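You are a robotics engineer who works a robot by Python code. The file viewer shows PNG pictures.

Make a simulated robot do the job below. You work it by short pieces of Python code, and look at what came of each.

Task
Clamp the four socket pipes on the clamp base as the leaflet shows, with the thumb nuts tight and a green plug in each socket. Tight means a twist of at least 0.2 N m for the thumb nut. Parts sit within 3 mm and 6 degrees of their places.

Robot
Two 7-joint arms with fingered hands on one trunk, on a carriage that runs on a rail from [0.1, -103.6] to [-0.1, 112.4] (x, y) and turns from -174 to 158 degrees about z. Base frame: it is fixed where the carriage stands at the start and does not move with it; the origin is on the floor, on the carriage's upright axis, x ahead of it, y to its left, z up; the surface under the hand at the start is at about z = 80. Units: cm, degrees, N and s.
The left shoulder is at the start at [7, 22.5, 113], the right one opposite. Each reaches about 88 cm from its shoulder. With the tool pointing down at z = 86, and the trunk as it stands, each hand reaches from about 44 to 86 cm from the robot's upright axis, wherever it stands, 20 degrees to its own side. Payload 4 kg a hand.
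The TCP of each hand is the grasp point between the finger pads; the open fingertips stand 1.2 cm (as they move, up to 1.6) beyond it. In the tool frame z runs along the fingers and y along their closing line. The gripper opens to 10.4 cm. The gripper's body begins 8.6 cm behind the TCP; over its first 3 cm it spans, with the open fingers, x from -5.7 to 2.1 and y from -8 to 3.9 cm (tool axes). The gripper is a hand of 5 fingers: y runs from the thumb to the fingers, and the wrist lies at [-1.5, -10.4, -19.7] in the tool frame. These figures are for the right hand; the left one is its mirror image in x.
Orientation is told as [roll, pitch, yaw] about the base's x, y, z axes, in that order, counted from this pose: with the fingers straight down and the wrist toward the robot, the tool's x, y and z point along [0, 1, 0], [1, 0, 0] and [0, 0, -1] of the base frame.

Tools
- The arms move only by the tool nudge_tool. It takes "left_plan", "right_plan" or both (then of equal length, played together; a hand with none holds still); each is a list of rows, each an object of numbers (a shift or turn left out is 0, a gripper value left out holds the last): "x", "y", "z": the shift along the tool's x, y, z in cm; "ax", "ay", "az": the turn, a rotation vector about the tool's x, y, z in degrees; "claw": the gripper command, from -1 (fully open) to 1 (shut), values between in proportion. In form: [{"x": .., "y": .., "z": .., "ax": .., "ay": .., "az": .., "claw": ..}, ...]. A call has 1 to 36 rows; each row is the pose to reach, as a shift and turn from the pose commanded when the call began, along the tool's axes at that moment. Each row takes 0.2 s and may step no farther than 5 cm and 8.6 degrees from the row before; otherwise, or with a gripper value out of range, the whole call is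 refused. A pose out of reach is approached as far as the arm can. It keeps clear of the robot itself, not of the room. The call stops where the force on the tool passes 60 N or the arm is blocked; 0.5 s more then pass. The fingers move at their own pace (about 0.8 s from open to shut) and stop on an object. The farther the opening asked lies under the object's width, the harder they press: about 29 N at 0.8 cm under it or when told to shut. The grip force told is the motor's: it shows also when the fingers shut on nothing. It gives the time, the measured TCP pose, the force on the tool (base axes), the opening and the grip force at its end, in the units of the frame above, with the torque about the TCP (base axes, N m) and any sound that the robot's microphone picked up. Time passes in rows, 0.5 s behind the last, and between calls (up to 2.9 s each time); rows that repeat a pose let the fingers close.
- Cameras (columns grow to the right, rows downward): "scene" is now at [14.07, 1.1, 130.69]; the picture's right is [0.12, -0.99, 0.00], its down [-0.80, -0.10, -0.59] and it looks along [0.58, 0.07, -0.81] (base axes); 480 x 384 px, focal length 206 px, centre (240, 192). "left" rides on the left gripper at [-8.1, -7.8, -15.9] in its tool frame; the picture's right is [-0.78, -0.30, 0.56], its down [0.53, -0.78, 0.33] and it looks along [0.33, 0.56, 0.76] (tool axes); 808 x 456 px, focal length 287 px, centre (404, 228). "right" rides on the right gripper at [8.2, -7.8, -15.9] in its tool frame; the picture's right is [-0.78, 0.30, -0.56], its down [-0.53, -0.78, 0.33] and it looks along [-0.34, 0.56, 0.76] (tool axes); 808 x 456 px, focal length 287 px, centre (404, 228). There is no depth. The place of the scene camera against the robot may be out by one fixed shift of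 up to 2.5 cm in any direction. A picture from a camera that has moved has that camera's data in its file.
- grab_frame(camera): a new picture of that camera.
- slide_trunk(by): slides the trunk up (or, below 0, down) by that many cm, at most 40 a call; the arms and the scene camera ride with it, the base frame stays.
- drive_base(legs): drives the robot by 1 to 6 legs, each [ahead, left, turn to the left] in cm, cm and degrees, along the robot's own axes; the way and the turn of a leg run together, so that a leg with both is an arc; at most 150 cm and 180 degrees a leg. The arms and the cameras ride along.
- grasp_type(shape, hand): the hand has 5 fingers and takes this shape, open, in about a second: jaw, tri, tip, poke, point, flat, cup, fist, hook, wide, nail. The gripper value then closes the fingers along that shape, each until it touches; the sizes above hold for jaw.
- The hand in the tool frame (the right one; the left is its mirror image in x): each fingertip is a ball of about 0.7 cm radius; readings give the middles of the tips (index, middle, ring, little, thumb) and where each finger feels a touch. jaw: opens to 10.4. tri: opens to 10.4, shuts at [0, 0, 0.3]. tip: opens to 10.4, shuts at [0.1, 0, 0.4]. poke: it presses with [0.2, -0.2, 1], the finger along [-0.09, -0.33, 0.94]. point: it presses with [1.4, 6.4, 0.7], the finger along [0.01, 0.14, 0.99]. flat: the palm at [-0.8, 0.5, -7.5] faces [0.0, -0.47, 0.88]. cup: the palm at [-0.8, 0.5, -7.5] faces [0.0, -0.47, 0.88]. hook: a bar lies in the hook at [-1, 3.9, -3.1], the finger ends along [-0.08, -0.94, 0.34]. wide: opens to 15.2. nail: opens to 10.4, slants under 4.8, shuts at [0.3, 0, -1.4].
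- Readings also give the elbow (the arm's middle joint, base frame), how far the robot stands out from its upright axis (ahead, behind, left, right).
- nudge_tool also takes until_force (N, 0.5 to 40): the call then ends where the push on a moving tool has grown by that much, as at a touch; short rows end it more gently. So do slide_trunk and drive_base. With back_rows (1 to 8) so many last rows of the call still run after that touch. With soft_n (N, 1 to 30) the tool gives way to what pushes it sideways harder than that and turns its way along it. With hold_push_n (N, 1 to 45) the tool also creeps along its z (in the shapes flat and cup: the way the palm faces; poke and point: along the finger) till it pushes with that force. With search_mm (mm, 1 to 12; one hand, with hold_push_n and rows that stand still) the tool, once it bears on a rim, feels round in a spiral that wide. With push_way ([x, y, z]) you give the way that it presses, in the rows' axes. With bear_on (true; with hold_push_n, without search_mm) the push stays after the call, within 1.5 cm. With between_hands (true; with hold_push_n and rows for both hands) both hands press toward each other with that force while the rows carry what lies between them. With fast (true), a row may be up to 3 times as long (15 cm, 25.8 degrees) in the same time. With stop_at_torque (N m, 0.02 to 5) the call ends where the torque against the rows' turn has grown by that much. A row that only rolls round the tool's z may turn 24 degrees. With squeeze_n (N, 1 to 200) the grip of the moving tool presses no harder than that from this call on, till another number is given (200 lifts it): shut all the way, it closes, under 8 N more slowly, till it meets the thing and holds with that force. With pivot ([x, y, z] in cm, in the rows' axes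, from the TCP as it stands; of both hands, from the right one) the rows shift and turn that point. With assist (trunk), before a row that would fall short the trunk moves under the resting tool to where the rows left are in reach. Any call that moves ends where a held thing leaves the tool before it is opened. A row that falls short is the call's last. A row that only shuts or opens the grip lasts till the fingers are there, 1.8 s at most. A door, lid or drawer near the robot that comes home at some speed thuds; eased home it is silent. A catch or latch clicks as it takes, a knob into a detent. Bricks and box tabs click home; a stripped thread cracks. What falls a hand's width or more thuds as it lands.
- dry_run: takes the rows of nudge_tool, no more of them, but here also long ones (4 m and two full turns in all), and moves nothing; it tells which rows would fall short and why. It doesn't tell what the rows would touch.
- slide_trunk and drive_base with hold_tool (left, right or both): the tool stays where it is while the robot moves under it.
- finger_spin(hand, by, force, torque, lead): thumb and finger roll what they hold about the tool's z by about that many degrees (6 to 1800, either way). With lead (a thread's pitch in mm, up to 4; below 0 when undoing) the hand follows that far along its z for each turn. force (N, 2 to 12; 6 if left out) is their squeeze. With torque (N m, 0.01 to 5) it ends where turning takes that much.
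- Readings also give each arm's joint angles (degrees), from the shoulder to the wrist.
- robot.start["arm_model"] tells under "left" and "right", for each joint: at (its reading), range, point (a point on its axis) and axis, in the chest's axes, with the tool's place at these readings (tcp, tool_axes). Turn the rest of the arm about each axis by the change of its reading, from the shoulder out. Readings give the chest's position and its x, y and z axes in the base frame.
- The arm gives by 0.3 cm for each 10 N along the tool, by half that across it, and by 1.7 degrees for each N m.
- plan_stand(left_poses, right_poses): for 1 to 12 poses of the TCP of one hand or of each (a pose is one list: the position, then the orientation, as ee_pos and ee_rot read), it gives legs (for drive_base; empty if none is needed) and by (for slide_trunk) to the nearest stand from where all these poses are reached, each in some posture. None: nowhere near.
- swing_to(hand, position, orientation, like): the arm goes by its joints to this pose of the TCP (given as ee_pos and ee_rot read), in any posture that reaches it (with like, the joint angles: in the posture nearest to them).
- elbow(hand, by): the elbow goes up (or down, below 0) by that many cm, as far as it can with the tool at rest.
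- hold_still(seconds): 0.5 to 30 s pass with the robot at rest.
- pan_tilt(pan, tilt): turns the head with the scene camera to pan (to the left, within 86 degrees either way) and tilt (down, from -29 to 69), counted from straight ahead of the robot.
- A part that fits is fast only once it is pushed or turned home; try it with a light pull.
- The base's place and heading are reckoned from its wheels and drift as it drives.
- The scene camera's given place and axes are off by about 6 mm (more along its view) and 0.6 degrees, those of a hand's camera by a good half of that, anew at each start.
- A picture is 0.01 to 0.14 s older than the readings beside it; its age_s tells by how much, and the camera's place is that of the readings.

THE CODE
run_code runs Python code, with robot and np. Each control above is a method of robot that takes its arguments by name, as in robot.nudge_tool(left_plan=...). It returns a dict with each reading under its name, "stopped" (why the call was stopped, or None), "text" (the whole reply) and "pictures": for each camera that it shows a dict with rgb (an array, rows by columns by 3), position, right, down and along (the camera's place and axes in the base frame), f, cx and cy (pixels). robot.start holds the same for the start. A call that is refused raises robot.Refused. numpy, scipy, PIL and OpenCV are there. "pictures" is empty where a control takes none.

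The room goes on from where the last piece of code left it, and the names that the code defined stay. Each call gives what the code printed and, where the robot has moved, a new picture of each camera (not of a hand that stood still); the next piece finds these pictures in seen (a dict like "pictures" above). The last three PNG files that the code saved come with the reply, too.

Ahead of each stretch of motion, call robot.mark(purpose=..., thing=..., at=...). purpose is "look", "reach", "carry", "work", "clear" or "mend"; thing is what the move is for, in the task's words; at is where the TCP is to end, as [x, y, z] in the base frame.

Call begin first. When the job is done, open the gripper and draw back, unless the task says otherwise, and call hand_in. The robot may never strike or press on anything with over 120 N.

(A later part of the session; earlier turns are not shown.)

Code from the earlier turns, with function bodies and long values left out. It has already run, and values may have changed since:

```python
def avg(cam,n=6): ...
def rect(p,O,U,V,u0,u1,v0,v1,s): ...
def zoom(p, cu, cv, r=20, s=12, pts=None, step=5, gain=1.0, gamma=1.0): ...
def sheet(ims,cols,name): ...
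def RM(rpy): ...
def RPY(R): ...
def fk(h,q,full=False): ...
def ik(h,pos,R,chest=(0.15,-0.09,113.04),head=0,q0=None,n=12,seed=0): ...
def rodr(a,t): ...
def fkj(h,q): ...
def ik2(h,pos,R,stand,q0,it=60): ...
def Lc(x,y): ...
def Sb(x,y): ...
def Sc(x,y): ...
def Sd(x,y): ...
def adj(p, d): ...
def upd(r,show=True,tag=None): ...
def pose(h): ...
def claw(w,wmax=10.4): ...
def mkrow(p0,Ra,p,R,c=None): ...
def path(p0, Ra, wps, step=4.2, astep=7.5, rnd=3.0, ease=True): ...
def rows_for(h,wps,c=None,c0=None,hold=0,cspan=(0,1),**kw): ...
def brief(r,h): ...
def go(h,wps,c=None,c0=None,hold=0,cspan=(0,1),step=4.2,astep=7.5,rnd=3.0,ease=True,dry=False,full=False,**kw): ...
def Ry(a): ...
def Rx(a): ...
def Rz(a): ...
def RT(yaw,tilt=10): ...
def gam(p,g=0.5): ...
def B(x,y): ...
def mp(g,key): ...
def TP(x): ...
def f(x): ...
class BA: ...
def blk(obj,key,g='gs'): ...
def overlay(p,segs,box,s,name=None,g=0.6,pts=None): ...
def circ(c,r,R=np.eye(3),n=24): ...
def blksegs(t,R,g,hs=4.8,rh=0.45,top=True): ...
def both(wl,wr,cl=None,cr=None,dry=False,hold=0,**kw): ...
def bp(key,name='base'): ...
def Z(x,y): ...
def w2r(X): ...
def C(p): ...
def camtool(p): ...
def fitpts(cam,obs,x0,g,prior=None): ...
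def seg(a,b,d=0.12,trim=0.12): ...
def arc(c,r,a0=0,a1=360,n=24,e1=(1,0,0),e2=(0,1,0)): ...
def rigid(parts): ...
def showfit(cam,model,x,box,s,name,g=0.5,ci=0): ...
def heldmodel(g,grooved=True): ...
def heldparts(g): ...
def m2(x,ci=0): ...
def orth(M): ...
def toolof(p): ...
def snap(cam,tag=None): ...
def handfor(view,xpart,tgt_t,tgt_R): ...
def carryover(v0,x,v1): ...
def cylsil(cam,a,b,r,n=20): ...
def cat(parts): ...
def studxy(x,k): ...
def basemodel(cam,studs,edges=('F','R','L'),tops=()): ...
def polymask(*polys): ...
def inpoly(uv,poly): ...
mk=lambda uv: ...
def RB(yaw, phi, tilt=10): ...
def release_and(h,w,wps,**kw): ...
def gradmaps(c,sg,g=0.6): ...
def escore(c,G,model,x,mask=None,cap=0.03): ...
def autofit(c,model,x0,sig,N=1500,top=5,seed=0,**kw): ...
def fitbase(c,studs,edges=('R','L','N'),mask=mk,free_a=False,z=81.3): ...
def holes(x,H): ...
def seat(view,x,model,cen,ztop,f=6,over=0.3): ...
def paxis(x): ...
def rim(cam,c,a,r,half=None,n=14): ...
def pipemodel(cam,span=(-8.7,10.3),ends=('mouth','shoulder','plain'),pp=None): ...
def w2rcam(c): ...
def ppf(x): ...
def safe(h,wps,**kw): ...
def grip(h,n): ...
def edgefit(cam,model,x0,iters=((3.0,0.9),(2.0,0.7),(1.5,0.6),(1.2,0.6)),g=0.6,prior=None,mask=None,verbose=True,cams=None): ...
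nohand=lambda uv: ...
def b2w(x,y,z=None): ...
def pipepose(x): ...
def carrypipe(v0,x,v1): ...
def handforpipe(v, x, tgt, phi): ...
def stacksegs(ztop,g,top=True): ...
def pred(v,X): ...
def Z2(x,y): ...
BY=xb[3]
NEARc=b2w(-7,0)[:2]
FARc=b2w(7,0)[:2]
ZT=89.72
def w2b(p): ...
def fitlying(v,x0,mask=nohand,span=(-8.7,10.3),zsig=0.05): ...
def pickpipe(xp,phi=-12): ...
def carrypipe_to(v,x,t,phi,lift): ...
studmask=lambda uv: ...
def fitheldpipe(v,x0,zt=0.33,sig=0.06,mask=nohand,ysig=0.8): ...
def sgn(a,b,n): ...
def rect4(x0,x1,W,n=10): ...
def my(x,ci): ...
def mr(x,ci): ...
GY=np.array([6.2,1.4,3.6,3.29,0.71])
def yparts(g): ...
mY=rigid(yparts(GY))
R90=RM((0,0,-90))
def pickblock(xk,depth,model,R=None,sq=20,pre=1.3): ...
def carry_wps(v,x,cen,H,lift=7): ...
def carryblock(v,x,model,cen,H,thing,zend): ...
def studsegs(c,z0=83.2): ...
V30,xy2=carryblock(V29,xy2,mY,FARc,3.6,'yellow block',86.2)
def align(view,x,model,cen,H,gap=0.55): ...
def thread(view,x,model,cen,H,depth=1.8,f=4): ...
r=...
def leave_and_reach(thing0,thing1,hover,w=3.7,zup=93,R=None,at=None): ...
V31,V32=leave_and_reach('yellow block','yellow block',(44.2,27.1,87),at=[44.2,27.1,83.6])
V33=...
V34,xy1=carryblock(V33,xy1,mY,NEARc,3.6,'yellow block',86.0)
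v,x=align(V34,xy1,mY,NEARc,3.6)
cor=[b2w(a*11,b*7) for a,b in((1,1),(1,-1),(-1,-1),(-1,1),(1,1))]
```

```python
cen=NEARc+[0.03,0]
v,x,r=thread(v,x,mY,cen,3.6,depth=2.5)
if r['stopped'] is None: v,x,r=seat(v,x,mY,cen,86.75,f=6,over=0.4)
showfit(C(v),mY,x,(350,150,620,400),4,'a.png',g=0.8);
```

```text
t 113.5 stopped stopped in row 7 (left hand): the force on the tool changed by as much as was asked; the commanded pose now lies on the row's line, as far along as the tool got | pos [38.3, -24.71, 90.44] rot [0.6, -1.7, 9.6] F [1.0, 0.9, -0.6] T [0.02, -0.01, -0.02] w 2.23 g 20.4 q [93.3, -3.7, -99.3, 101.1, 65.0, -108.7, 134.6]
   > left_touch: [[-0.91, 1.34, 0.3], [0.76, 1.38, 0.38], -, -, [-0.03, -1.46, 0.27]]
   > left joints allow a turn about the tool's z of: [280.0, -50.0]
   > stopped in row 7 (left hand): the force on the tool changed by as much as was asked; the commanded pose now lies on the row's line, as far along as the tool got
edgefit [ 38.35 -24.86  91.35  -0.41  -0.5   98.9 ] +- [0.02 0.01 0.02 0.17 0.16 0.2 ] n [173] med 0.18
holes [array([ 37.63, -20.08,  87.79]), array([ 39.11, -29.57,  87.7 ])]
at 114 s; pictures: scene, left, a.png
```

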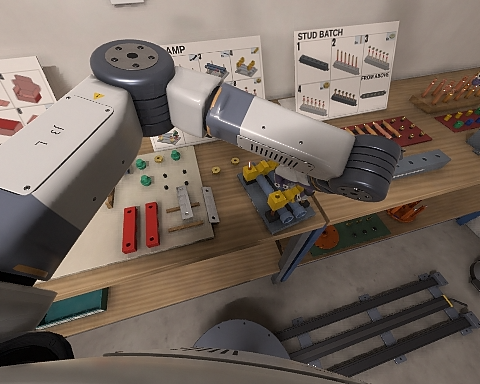

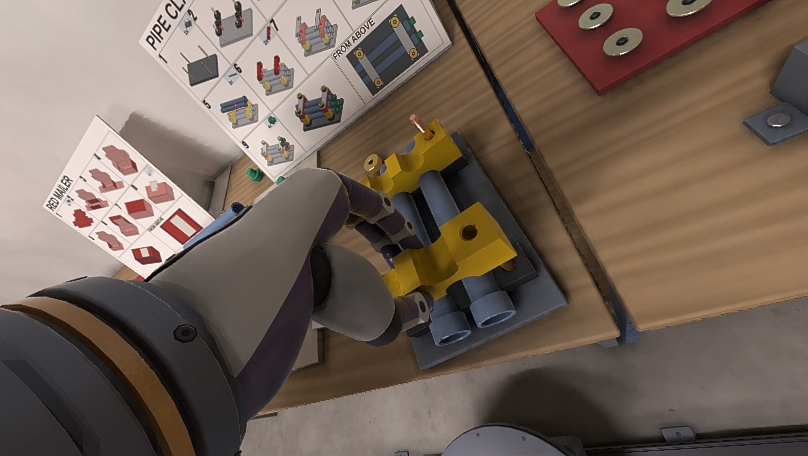

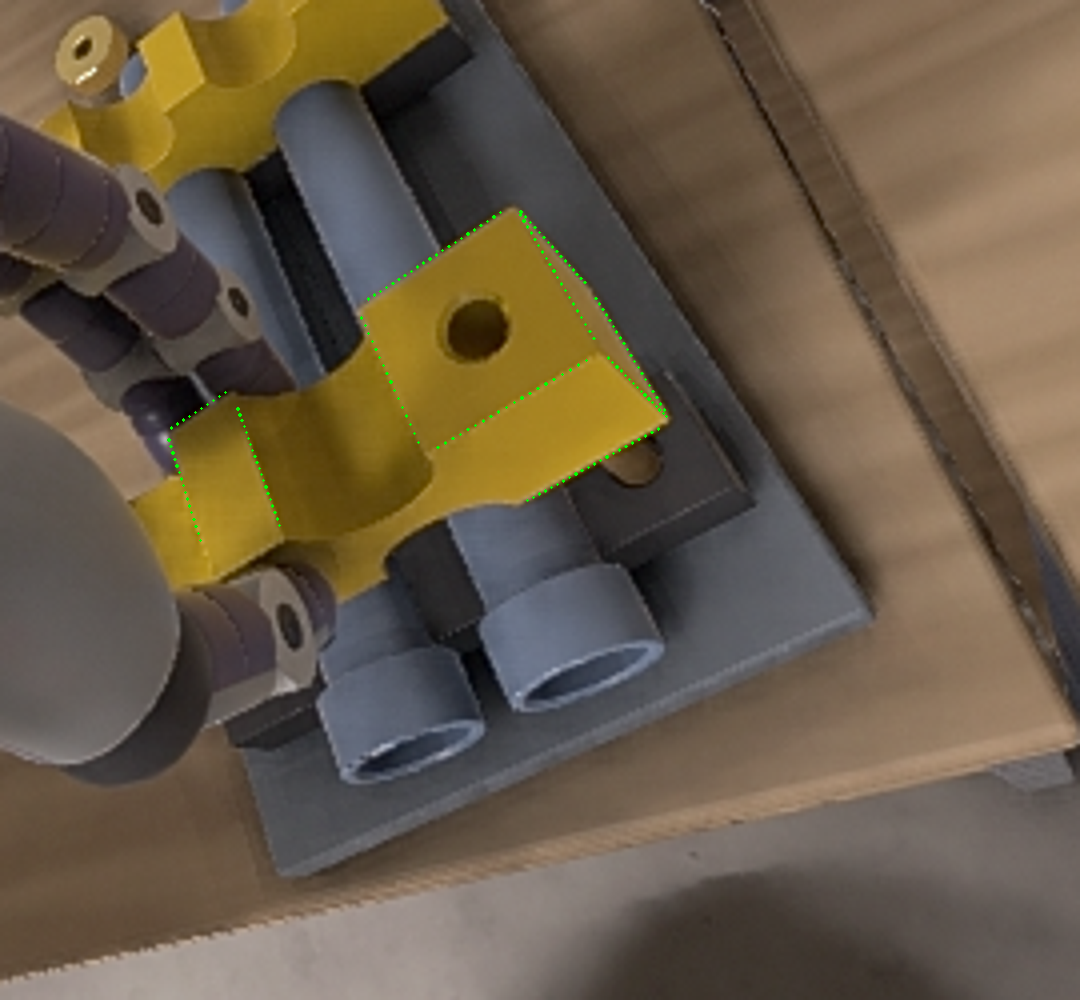

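```python
v,x,r=seat(v,x,mY,NEARc+[0.02,0],86.75,f=7,over=0.4)
showfit(C(v),mY,x,(350,150,620,400),4,'a.png',g=0.8);
```

```text
t 116.5 stopped stopped in row 11 (left hand): the force on the tool changed by as much as was asked; the commanded pose now lies on the row's line, as far along as the tool got | pos [38.33, -24.62, 85.88] rot [0.3, -1.1, 9.5] F [1.2, 0.3, 1.4] T [-0.02, -0.03, -0.06] w 2.21 g 20.4 q [84.1, -3.0, -99.0, 100.0, 55.9, -110.1, 133.2]
   > left_touch: [[-0.93, 1.37, 0.3], [0.82, 1.38, 0.41], -, -, [-0.01, -1.3, 0.29]]
   > left joints allow a turn about the tool's z of: [110.0, -50.0]
   > stopped in row 11 (left hand): the force on the tool changed by as much as was asked; the commanded pose now lies on the row's line, as far along as the tool got
edgefit [ 38.28 -24.89  86.77   0.58   0.06  98.67] +- [0.02 0.01 0.02 0.16 0.15 0.14] n [181] med 0.16
at 117 s; pictures: scene, left, a.png
```

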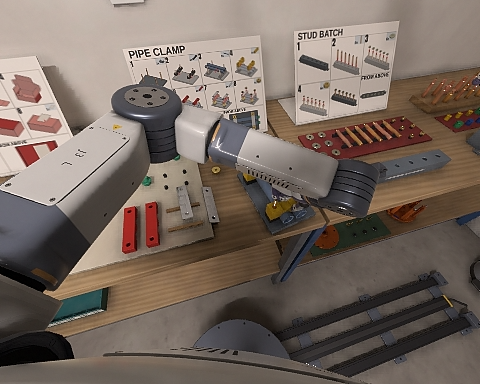

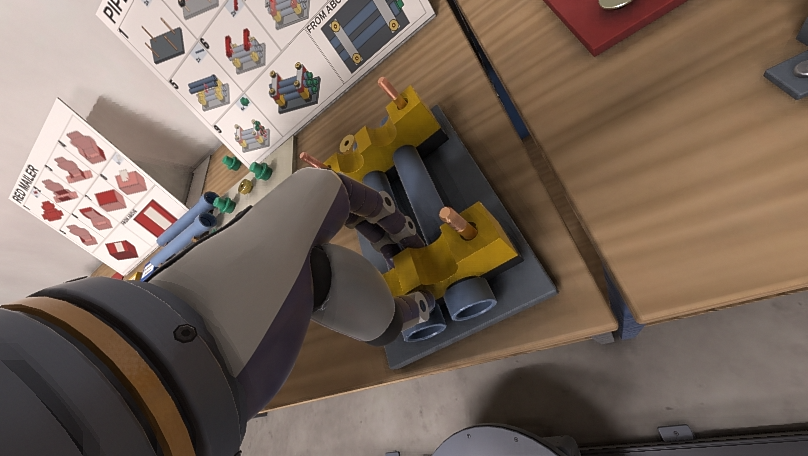

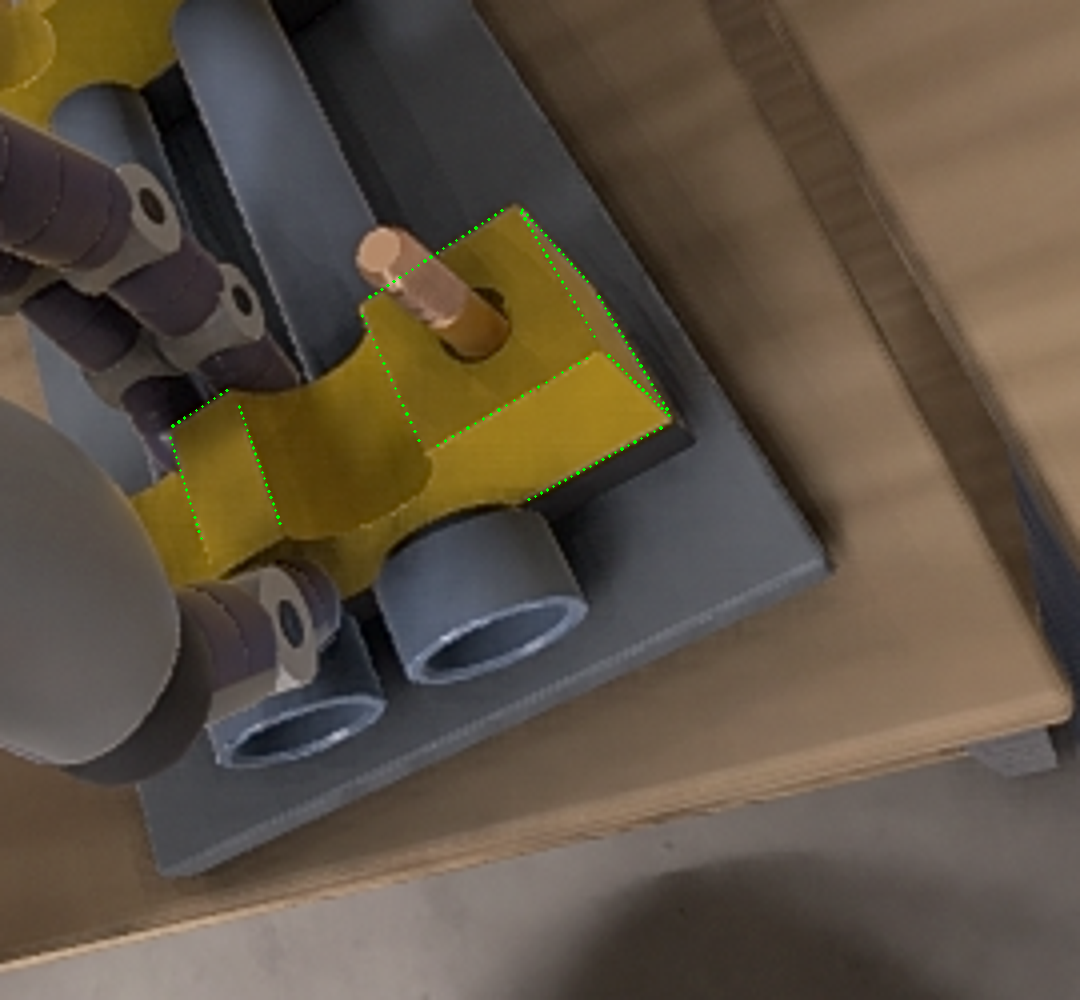

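```python
V35=v
p0,Ra=pose('left');up=[(np.r_[p0[:2],93],Ra)]
Rp=RB(0,-12,0)
wps=[((50,-8,95),RB(2,-4,0)),((63,21,93),Rp),((64.1,27,87),Rp)]
safe('left',up+wps)
robot.mark(purpose='clear',thing='yellow block',at=list(up[-1][0]))
release_and('left',3.5,up,step=3);V36=snap('left')
robot.mark(purpose='reach',thing='socket pipe',at=[64.7,26.9,83.5])
go('left',wps,hold=1)
V37=snap('left','overP3')
xp,m=fitlying(V37,np.array([64.75,27.4,83.2,90,0]))
showfit(C(V37),m,xp,(320,130,600,380),3,'a.png',g=0.8)
def pickpipe(xp,phi=-12):
    Rp=RB(0,phi,0);ax=np.array([xp[0],xp[1]-0.45,xp[2]]);tg=ax-Rp@[0,-0.03,0.24]
    go('left',[(tg-Rp@[0,0,1.5],Rp)],step=2)
    r=go('left',[(tg,Rp)],step=0.5,ease=False,until_force=5)
    if r['stopped'] is not None: return None,None
    grip('left',20);v=snap('left');x,m=fitheldpipe(v,xp);return v,x
if abs(xp[0]-64.75)<0.3: V38,xp3=pickpipe(xp)
```

```text
t 118.7 stopped None | pos [38.18, -24.79, 92.85] rot [0.5, -1.1, 9.6] F [0.5, 0.4, -0.1] T [-0.01, 0.0, 0.04] w 3.54 g 0.1 q [91.9, -2.8, -94.5, 101.6, 64.0, -112.7, 132.3]
   > left joints allow a turn about the tool's z of: [280.0, -50.0]
t 122.3 stopped None | pos [64.35, 26.78, 86.8] rot [0.0, -12.3, 0.0] F [0.0, -0.1, 0.1] T [-0.02, -0.02, -0.01] w 3.54 g 0.1 q [97.4, 94.5, -115.3, 117.8, 32.3, -48.2, 72.7]
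   > left joints allow a turn about the tool's z of: [30.0, -120.0]
edgefit [64.68 27.49 83.18 89.81 -0.19] +- [0.02 0.01 0.02 0.1  0.14] n [117] med 0.26
t 122.9 stopped None | pos [64.42, 26.92, 84.99] rot [0.0, -12.2, 0.0] F [1.4, 0.2, -0.7] T [0.0, 0.01, 0.01] w 3.54 g 0.1 q [95.4, 93.4, -117.1, 116.5, 28.4, -46.0, 76.7]
   > left joints allow a turn about the tool's z of: [20.0, -120.0]
t 124.1 stopped None | pos [64.81, 27.0, 83.29] rot [0.0, -12.3, 0.0] F [0.4, -1.1, 0.2] T [-0.06, -0.01, -0.03] w 3.54 g 0.1 q [93.8, 92.0, -118.4, 114.7, 25.4, -44.1, 80.0]
   > left joints allow a turn about the tool's z of: [20.0, -120.0]
t 125.7 stopped None | pos [64.79, 27.0, 83.28] rot [0.0, -12.3, 0.0] F [-0.5, -0.2, 0.2] T [-0.01, 0.02, -0.02] w 1.88 g 20.3 q [93.8, 92.0, -118.4, 114.7, 25.4, -44.1, 80.0]
   > left_mean force: [0.04, -0.08, -0.01]
   > left_touch: [[-0.75, 1.17, 0.43], [0.86, 1.18, 0.45], -, -, [0.0, -1.16, 0.33]]
   > left joints allow a turn about the tool's z of: [20.0, -120.0]
tips [[-0.82, 1.59, 0.43], [0.94, 1.56, 0.35], [2.47, -0.72, -6.03], [3.42, -0.85, -6.51], [0.01, -1.73, 0.31]]
edgefit [64.83 27.37 83.23 90.98  0.59] +- [0.02 0.01 0.03 0.13 0.19] n [99] med 0.31
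at 126 s; pictures: scene, left, a.png
```

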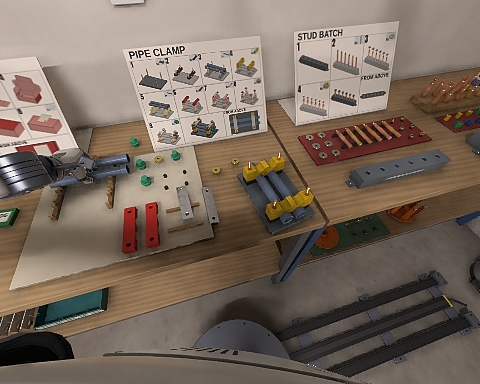

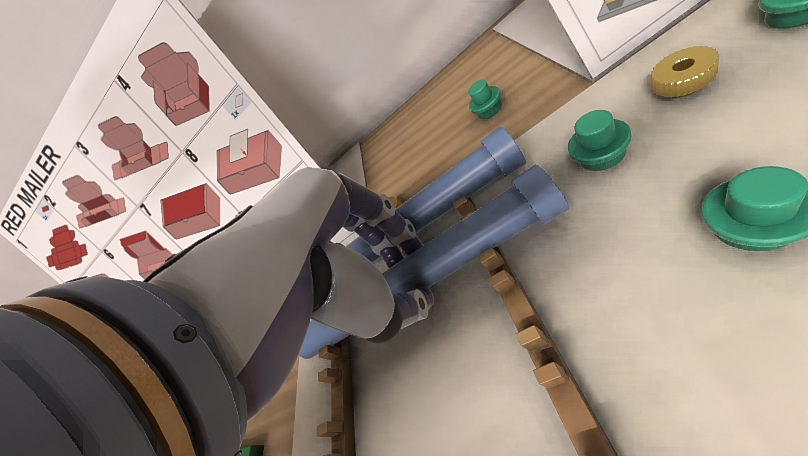

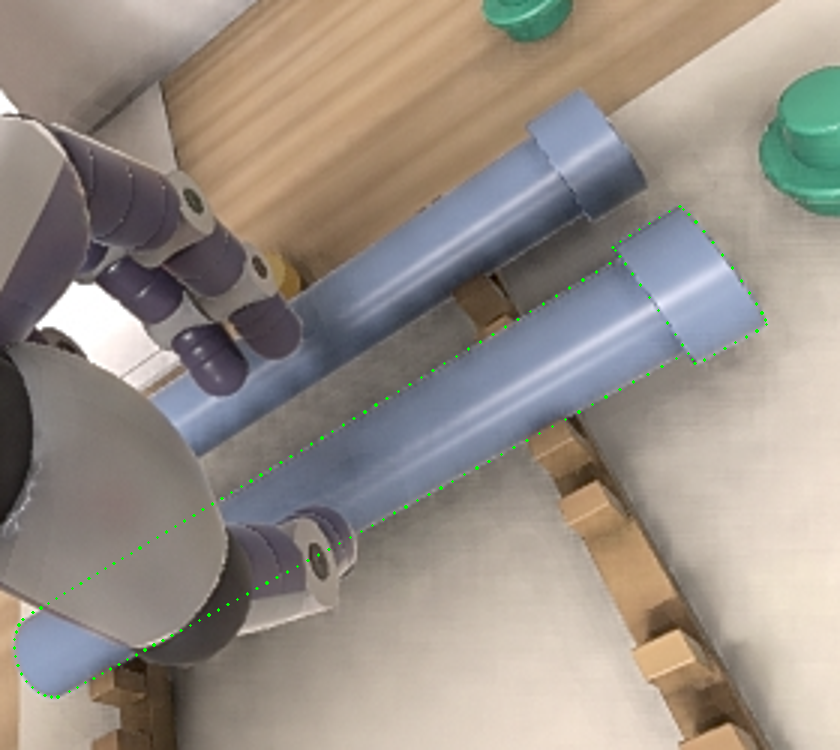

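```python
def carrypipe_to(v,x,t,phi,lift):
    hp=handforpipe(v,x,t+[0,0,2.2],phi);p0,Ra=pose('left')
    wps=[(p0+lift,Ra),((min(p0[0]-3,60),14,94),RB(-25,-8,0)),((47.5,-14,95),RB(-78,-phi*0.9,0)),(np.r_[hp[0][:2],94.5],hp[1]),hp]
    safe('left',wps,rnd=2.5)
    robot.mark(purpose='carry',thing='socket pipe',at=list(t+[0,0,0.3]))
    go('left',wps,rnd=2.5,hold=1)
    v2=snap('left');x2,m=fitheldpipe(v2,carrypipe(v,x,v2));print('pipe in base',w2b(x2).round(2));return v2,x2,m
tR2=b2w(0.28,-2,86.9);tL2=b2w(0.28,2,86.9)
V39,xp3,m=carrypipe_to(V38,xp3,tR2,0,[-0.8,0,7])
overlay(C(V39),stacksegs(86.78,GY),(280,110,700,456),3.3,'a.png',g=0.7,pts=m(xp3)[0]);
```

```text
t 129.8 stopped None | pos [45.2, -25.7, 89.6] rot [-1.0, 0.1, -82.6] F [-0.7, 0.6, 0.0] T [0.0, -0.01, 0.02] w 1.8 g 20.3 q [97.0, 22.1, -106.8, 100.7, 79.0, -40.1, 26.2]
   > left_touch: [[-0.82, 1.16, 0.39], [0.8, 1.17, 0.41], -, -, [-0.07, -1.17, 0.24]]
   > left joints allow a turn about the tool's z of: [170.0, -160.0]
edgefit [ 45.37 -25.63  89.54   8.29  -0.75] +- [0.01 0.01 0.03 0.09 0.21] n [103] med 0.19
pipe in base [-0.08 -1.84  8.26]
at 130 s; pictures: scene, left, a.png
```

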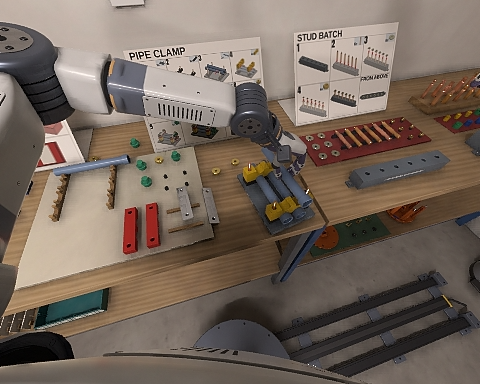

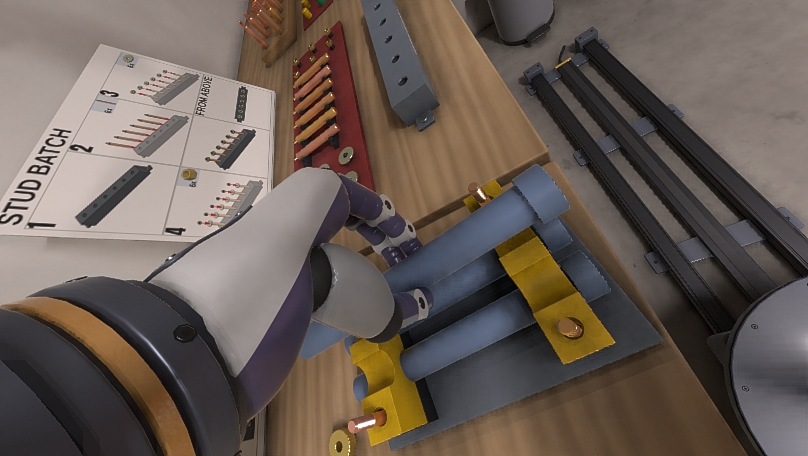

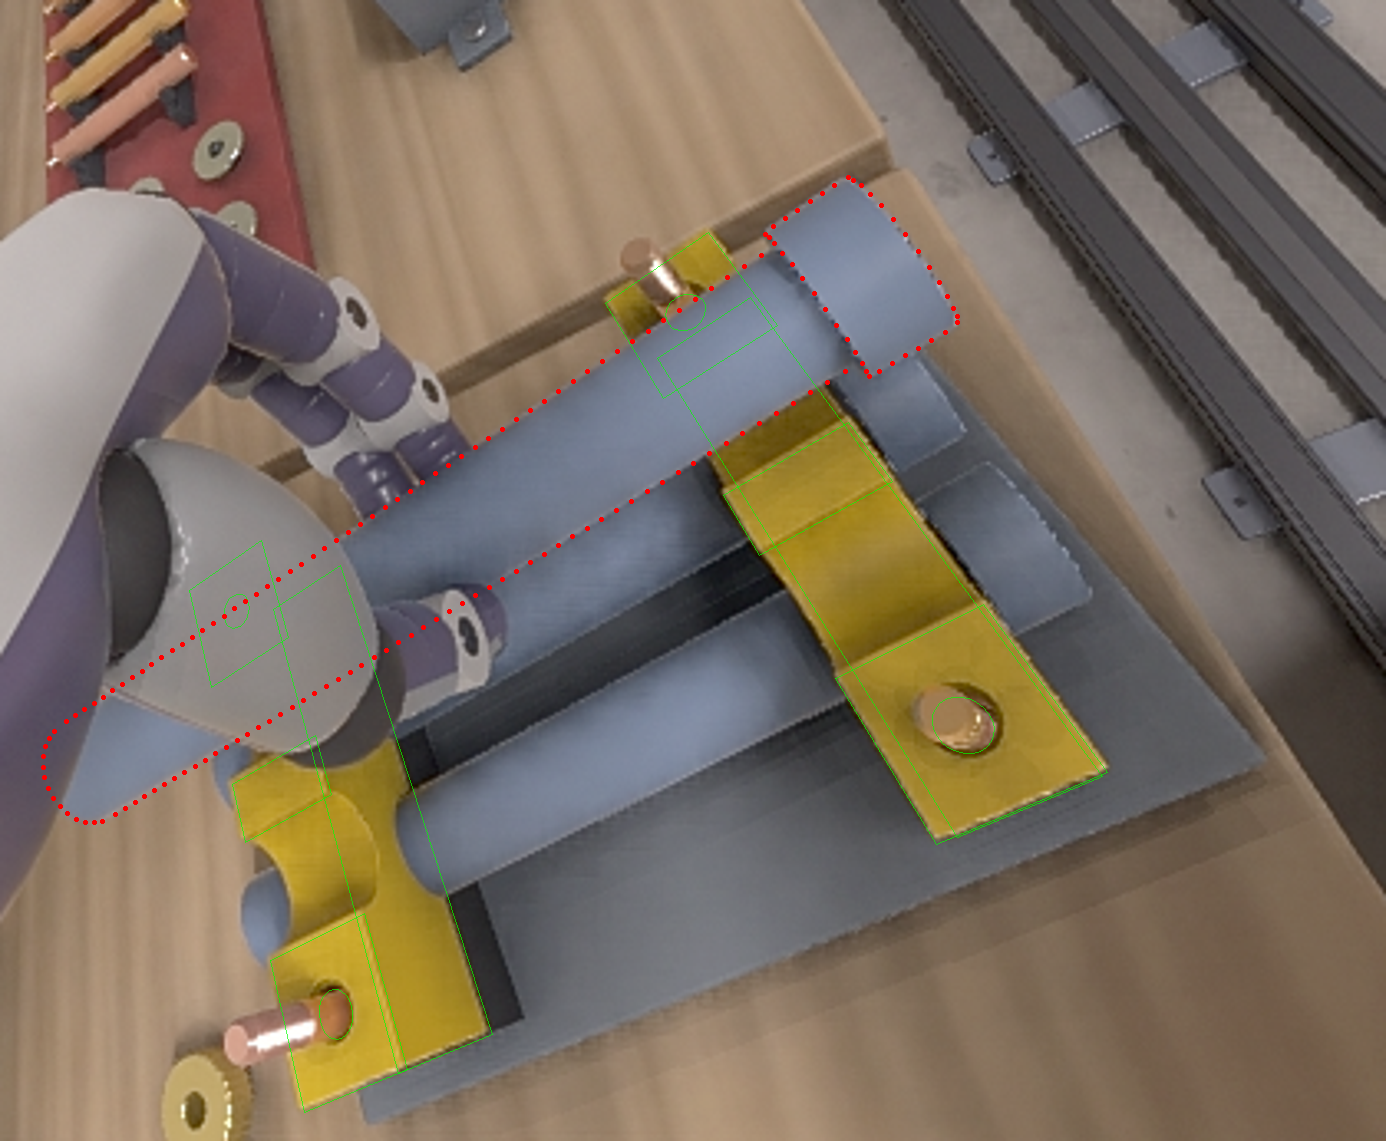

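```python
def lowerpipe(v,x,t,phi,zt=0.33):
    h1=handforpipe(v,x,t+[0,0,1.6],phi);h2=handforpipe(v,x,t+[0,0,-0.35],phi)
    r=go('left',[h1,h2],step=0.45,astep=1.5,ease=False,rnd=0.05,until_force=4)
    v2=snap('left');x2,m=fitheldpipe(v2,carrypipe(v,x,v2),zt=zt);print('pipe in base',w2b(x2).round(2));return v2,x2,m
V40,xp3,m=lowerpipe(V39,xp3,b2w(0.24,-2,86.9),0)
overlay(C(V40),stacksegs(86.78,GY),(420,110,700,400),4,'a.png',g=0.7,pts=m(xp3)[0]);
```

```text
t 132.0 stopped stopped in row 7 (left hand): the force on the tool changed by as much as was asked; the commanded pose now lies on the row's line, as far along as the tool got | pos [45.45, -25.93, 86.96] rot [-0.7, -0.1, -82.3] F [-0.2, -1.1, 0.5] T [0.02, 0.01, -0.04] w 1.8 g 20.3 q [95.2, 21.2, -109.3, 99.7, 74.8, -37.5, 28.7]
   > left_touch: [[-0.77, 1.24, 0.41], [0.79, 1.25, 0.42], -, -, [-0.07, -1.22, 0.3]]
   > left joints allow a turn about the tool's z of: [170.0, -160.0]
   > stopped in row 7 (left hand): the force on the tool changed by as much as was asked; the commanded pose now lies on the row's line, as far along as the tool got
edgefit [ 45.65 -25.72  86.91   8.54   0.42] +- [0.01 0.01 0.03 0.09 0.2 ] n [100] med 0.21
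pipe in base [ 0.19 -1.97  5.63]
at 132 s; pictures: scene, left, a.png
```

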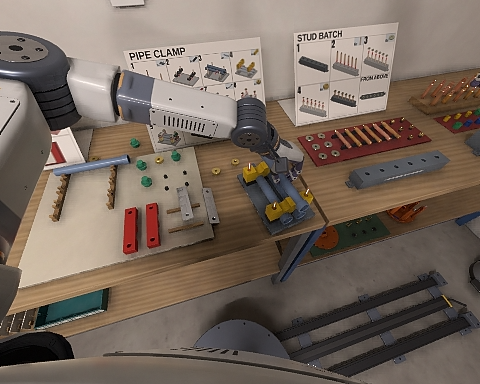

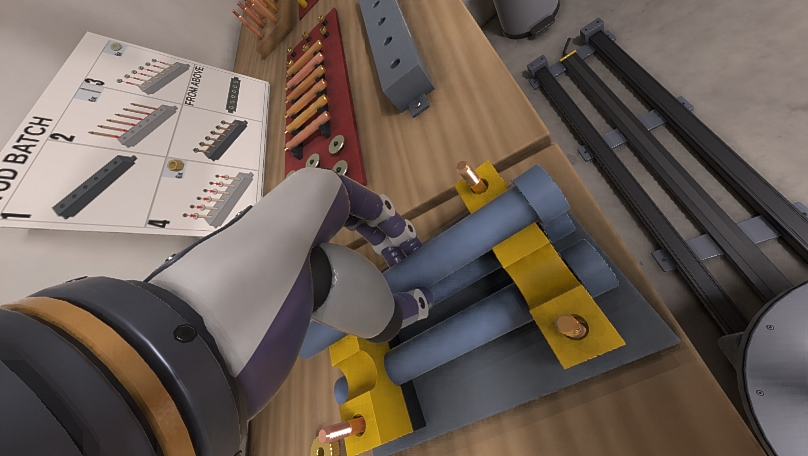

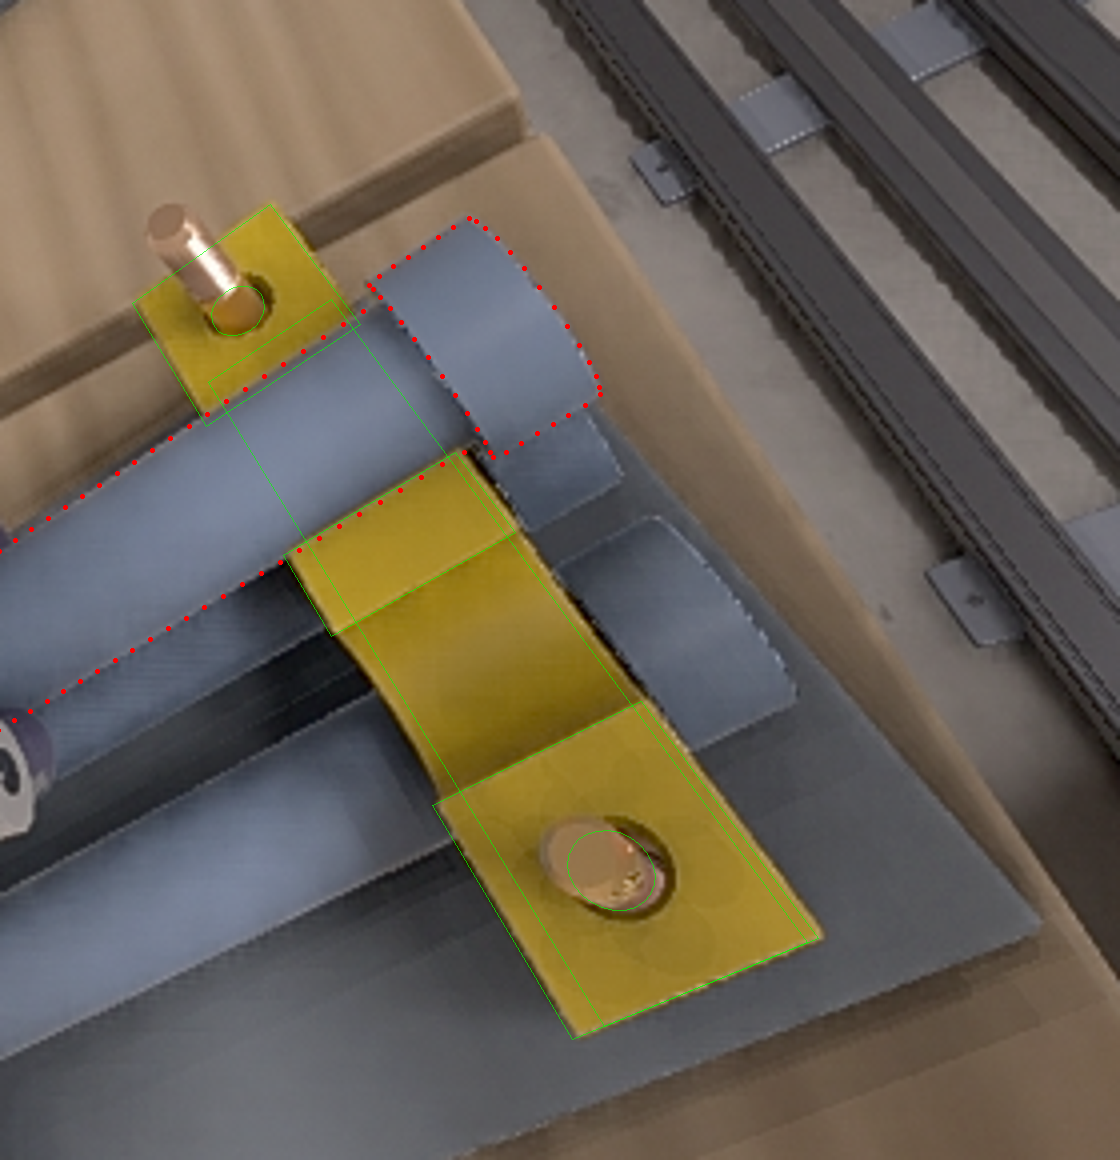

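```python
p0,Ra=pose('left');up=[(np.r_[p0[:2],93.5],Ra)]
Rp=RB(0,-8,0)
wps=[((51,-8,95),RM((0,0,-55))),((66,20,92),RB(-5,-8,0)),((69.1,26.9,87),Rp)]
safe('left',up+wps)
robot.mark(purpose='clear',thing='socket pipe',at=list(up[-1][0]))
release_and('left',3.5,up,step=3);V41=snap('left')
xq,m=fitlying(V41,np.r_[tR2,BY,0]);print('pipe in base',w2b(xq).round(2))
robot.mark(purpose='reach',thing='socket pipe',at=[69.6,26.9,83.5])
go('left',wps,hold=1)
V42=snap('left','overP4')
xp,m=fitlying(V42,np.array([69.65,27.4,83.2,90,0]))
showfit(C(V42),m,xp,(320,130,600,380),3,'a.png',g=0.8)
if abs(xp[0]-69.65)<0.3: V43,xp4=pickpipe(xp,-8)
```

```text
t 134.2 stopped None | pos [45.36, -25.89, 93.36] rot [-0.6, -0.1, -82.1] F [-1.0, 0.0, -0.8] T [0.0, -0.02, 0.01] w 3.47 g 0.2 q [101.8, 22.4, -105.7, 101.2, 84.1, -42.1, 25.2]
   > left joints allow a turn about the tool's z of: [170.0, -170.0]
edgefit [ 45.73 -25.79  86.86   8.34  -0.01] +- [0.01 0.01 0.03 0.07 0.16] n [115] med 0.16
pipe in base [ 0.25 -2.05  5.58]
t 137.8 stopped None | pos [69.24, 27.0, 87.27] rot [0.1, -7.8, -0.5] F [0.0, 0.2, 0.2] T [0.02, 0.01, -0.02] w 3.47 g 0.1 q [96.1, 86.8, -111.8, 105.2, 45.6, -45.8, 62.8]
   > left joints allow a turn about the tool's z of: [30.0, -140.0]
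edgefit [69.68 27.41 83.26 89.98 -0.08] +- [0.01 0.01 0.02 0.09 0.14] n [123] med 0.29
t 138.6 stopped None | pos [69.35, 26.92, 84.83] rot [0.0, -8.3, 0.0] F [0.4, 0.9, -0.1] T [0.02, 0.0, 0.02] w 3.47 g 0.0 q [93.0, 85.2, -113.0, 103.9, 40.8, -43.1, 68.4]
   > left joints allow a turn about the tool's z of: [20.0, -140.0]
t 139.6 stopped None | pos [69.76, 27.01, 83.39] rot [0.1, -7.8, 0.1] F [-0.2, 1.3, -0.4] T [-0.02, 0.0, 0.01] w 3.47 g 0.1 q [91.3, 84.0, -113.5, 102.2, 39.8, -41.6, 69.8]
   > left joints allow a turn about the tool's z of: [20.0, -140.0]
t 141.2 stopped None | pos [69.74, 27.02, 83.41] rot [0.1, -7.8, -0.1] F [-0.4, -0.3, -0.1] T [-0.02, 0.01, -0.04] w 1.73 g 19.7 q [91.3, 84.0, -113.5, 102.2, 39.8, -41.5, 69.8]
   > left_mean force: [-0.13, -0.07, 0.09]
   > left_touch: [[-0.79, 1.1, 0.41], [0.89, 1.1, 0.46], -, -, [0.03, -1.29, 0.26]]
   > left joints allow a turn about the tool's z of: [20.0, -140.0]
tips [[-0.79, 1.5, 0.38], [0.86, 1.57, 0.43], [2.53, -0.71, -5.88], [3.63, -0.76, -6.58], [0.04, -1.77, 0.3]]
edgefit [69.53 27.41 83.27 90.2   0.39] +- [0.02 0.01 0.03 0.12 0.2 ] n [102] med 0.25
at 141 s; pictures: scene, left, a.png
```

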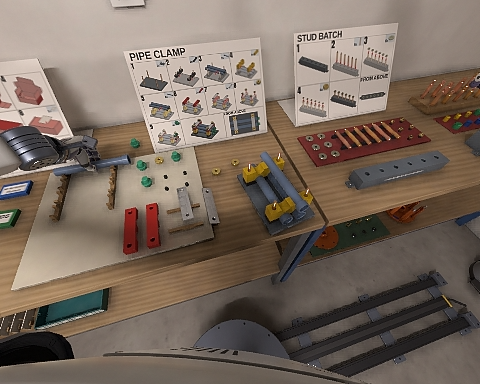

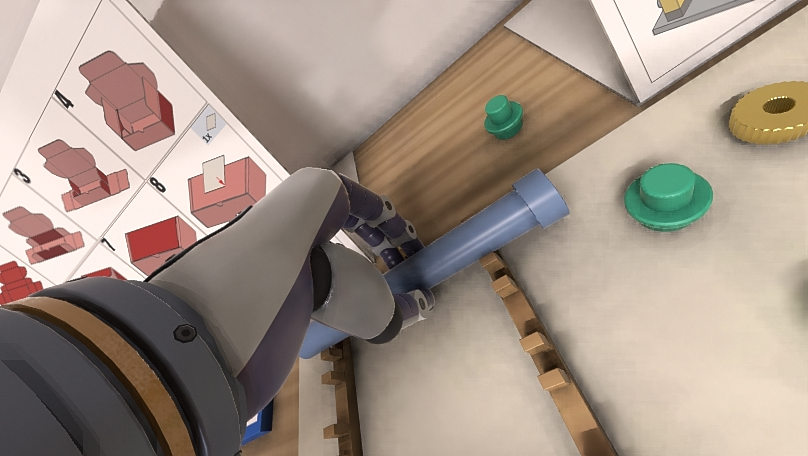

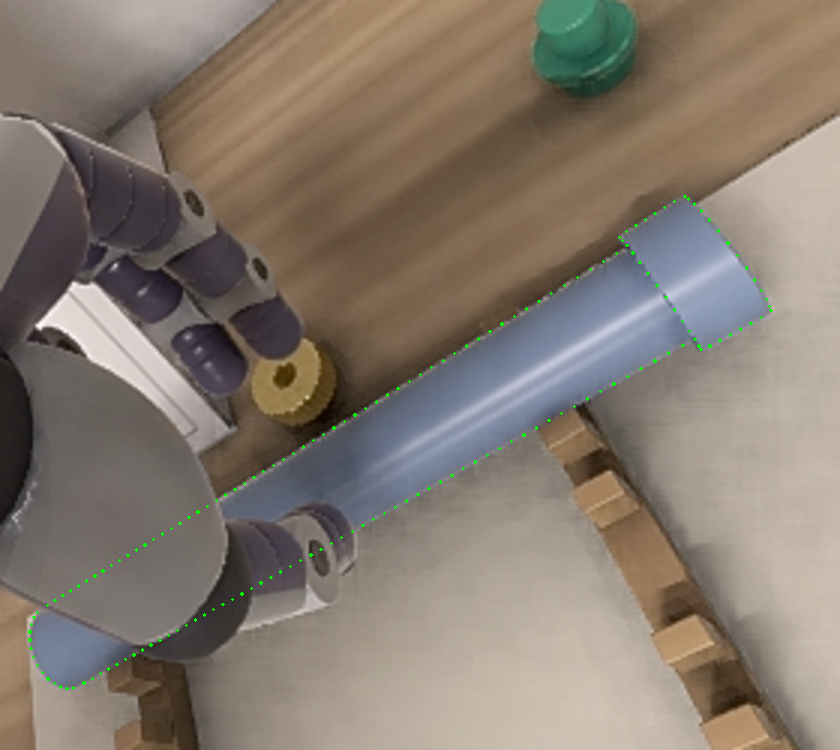

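```python
V44,xp4,m=carrypipe_to(V43,xp4,tL2,16,[-2,0,7])
overlay(C(V44),stacksegs(86.78,GY),(280,110,700,456),3.3,'a.png',g=0.7,pts=m(xp4)[0]);
```

```text
t 145.2 stopped None | pos [45.04, -21.91, 89.19] rot [-0.4, -15.8, -81.5] F [-0.4, 0.0, -0.7] T [-0.01, -0.01, 0.01] w 1.66 g 20.5 q [88.4, 37.2, -103.5, 114.9, 50.3, -30.3, 41.3]
   > left_touch: [[-0.84, 1.12, 0.4], [0.97, 1.05, 0.42], -, -, [-0.19, -1.24, 0.28]]
   > left joints allow a turn about the tool's z of: [10.0, -140.0]
edgefit [ 45.33 -21.82  88.91  10.46  -0.27] +- [0.01 0.02 0.02 0.15 0.18] n [106] med 0.29
pipe in base [0.45 1.93 7.63]
at 145 s; pictures: scene, left, a.png
```

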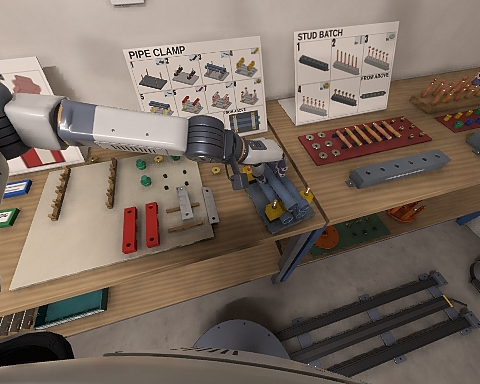

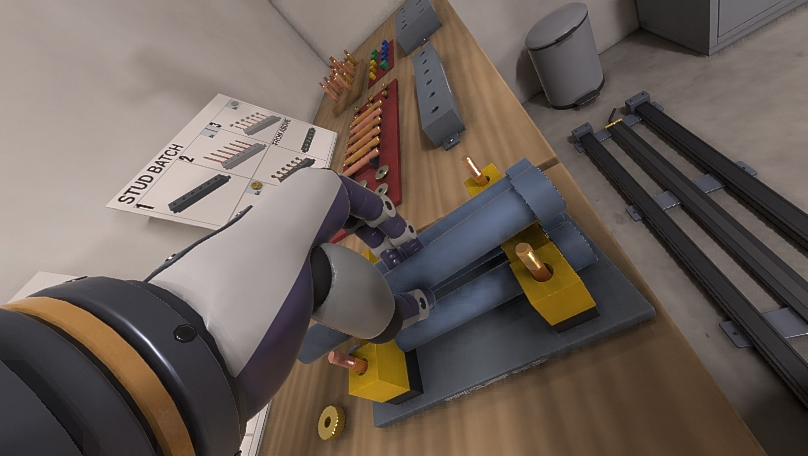

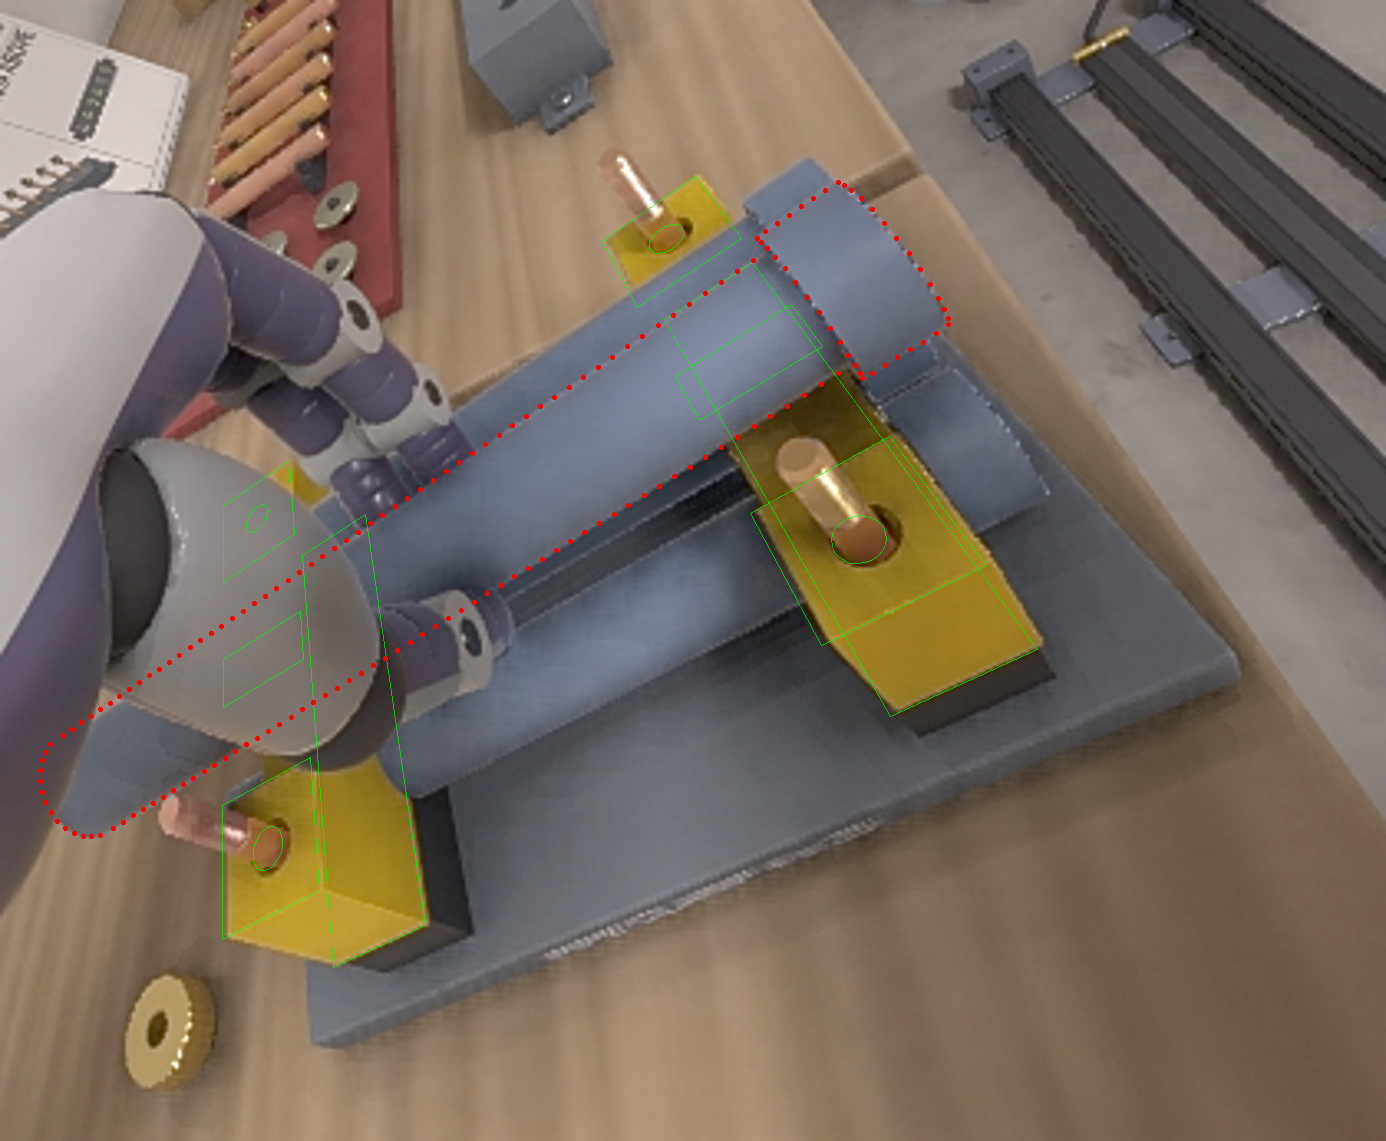

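```python
V45,xp4,m=lowerpipe(V44,xp4,b2w(0.21,2,86.9),16)
overlay(C(V45),stacksegs(86.78,GY),(420,110,700,400),4,'a.png',g=0.7,pts=m(xp4)[0]);
```

```text
t 146.8 stopped None | pos [44.7, -21.81, 87.07] rot [0.0, -16.2, -83.3] F [0.1, -0.6, 1.9] T [0.0, -0.01, 0.04] w 1.66 g 20.2 q [85.5, 37.1, -104.1, 113.7, 47.9, -28.1, 39.6]
   > left_touch: [[-0.85, 1.09, 0.4], [1.02, 1.12, 0.39], -, -, [0.04, -1.29, 0.25]]
   > left joints allow a turn about the tool's z of: [10.0, -140.0]
edgefit [ 45.29 -21.77  86.9    8.59   0.25] +- [0.01 0.02 0.02 0.15 0.19] n [95] med 0.23
pipe in base [0.41 1.99 5.62]
at 148 s; pictures: scene, left, a.png
```

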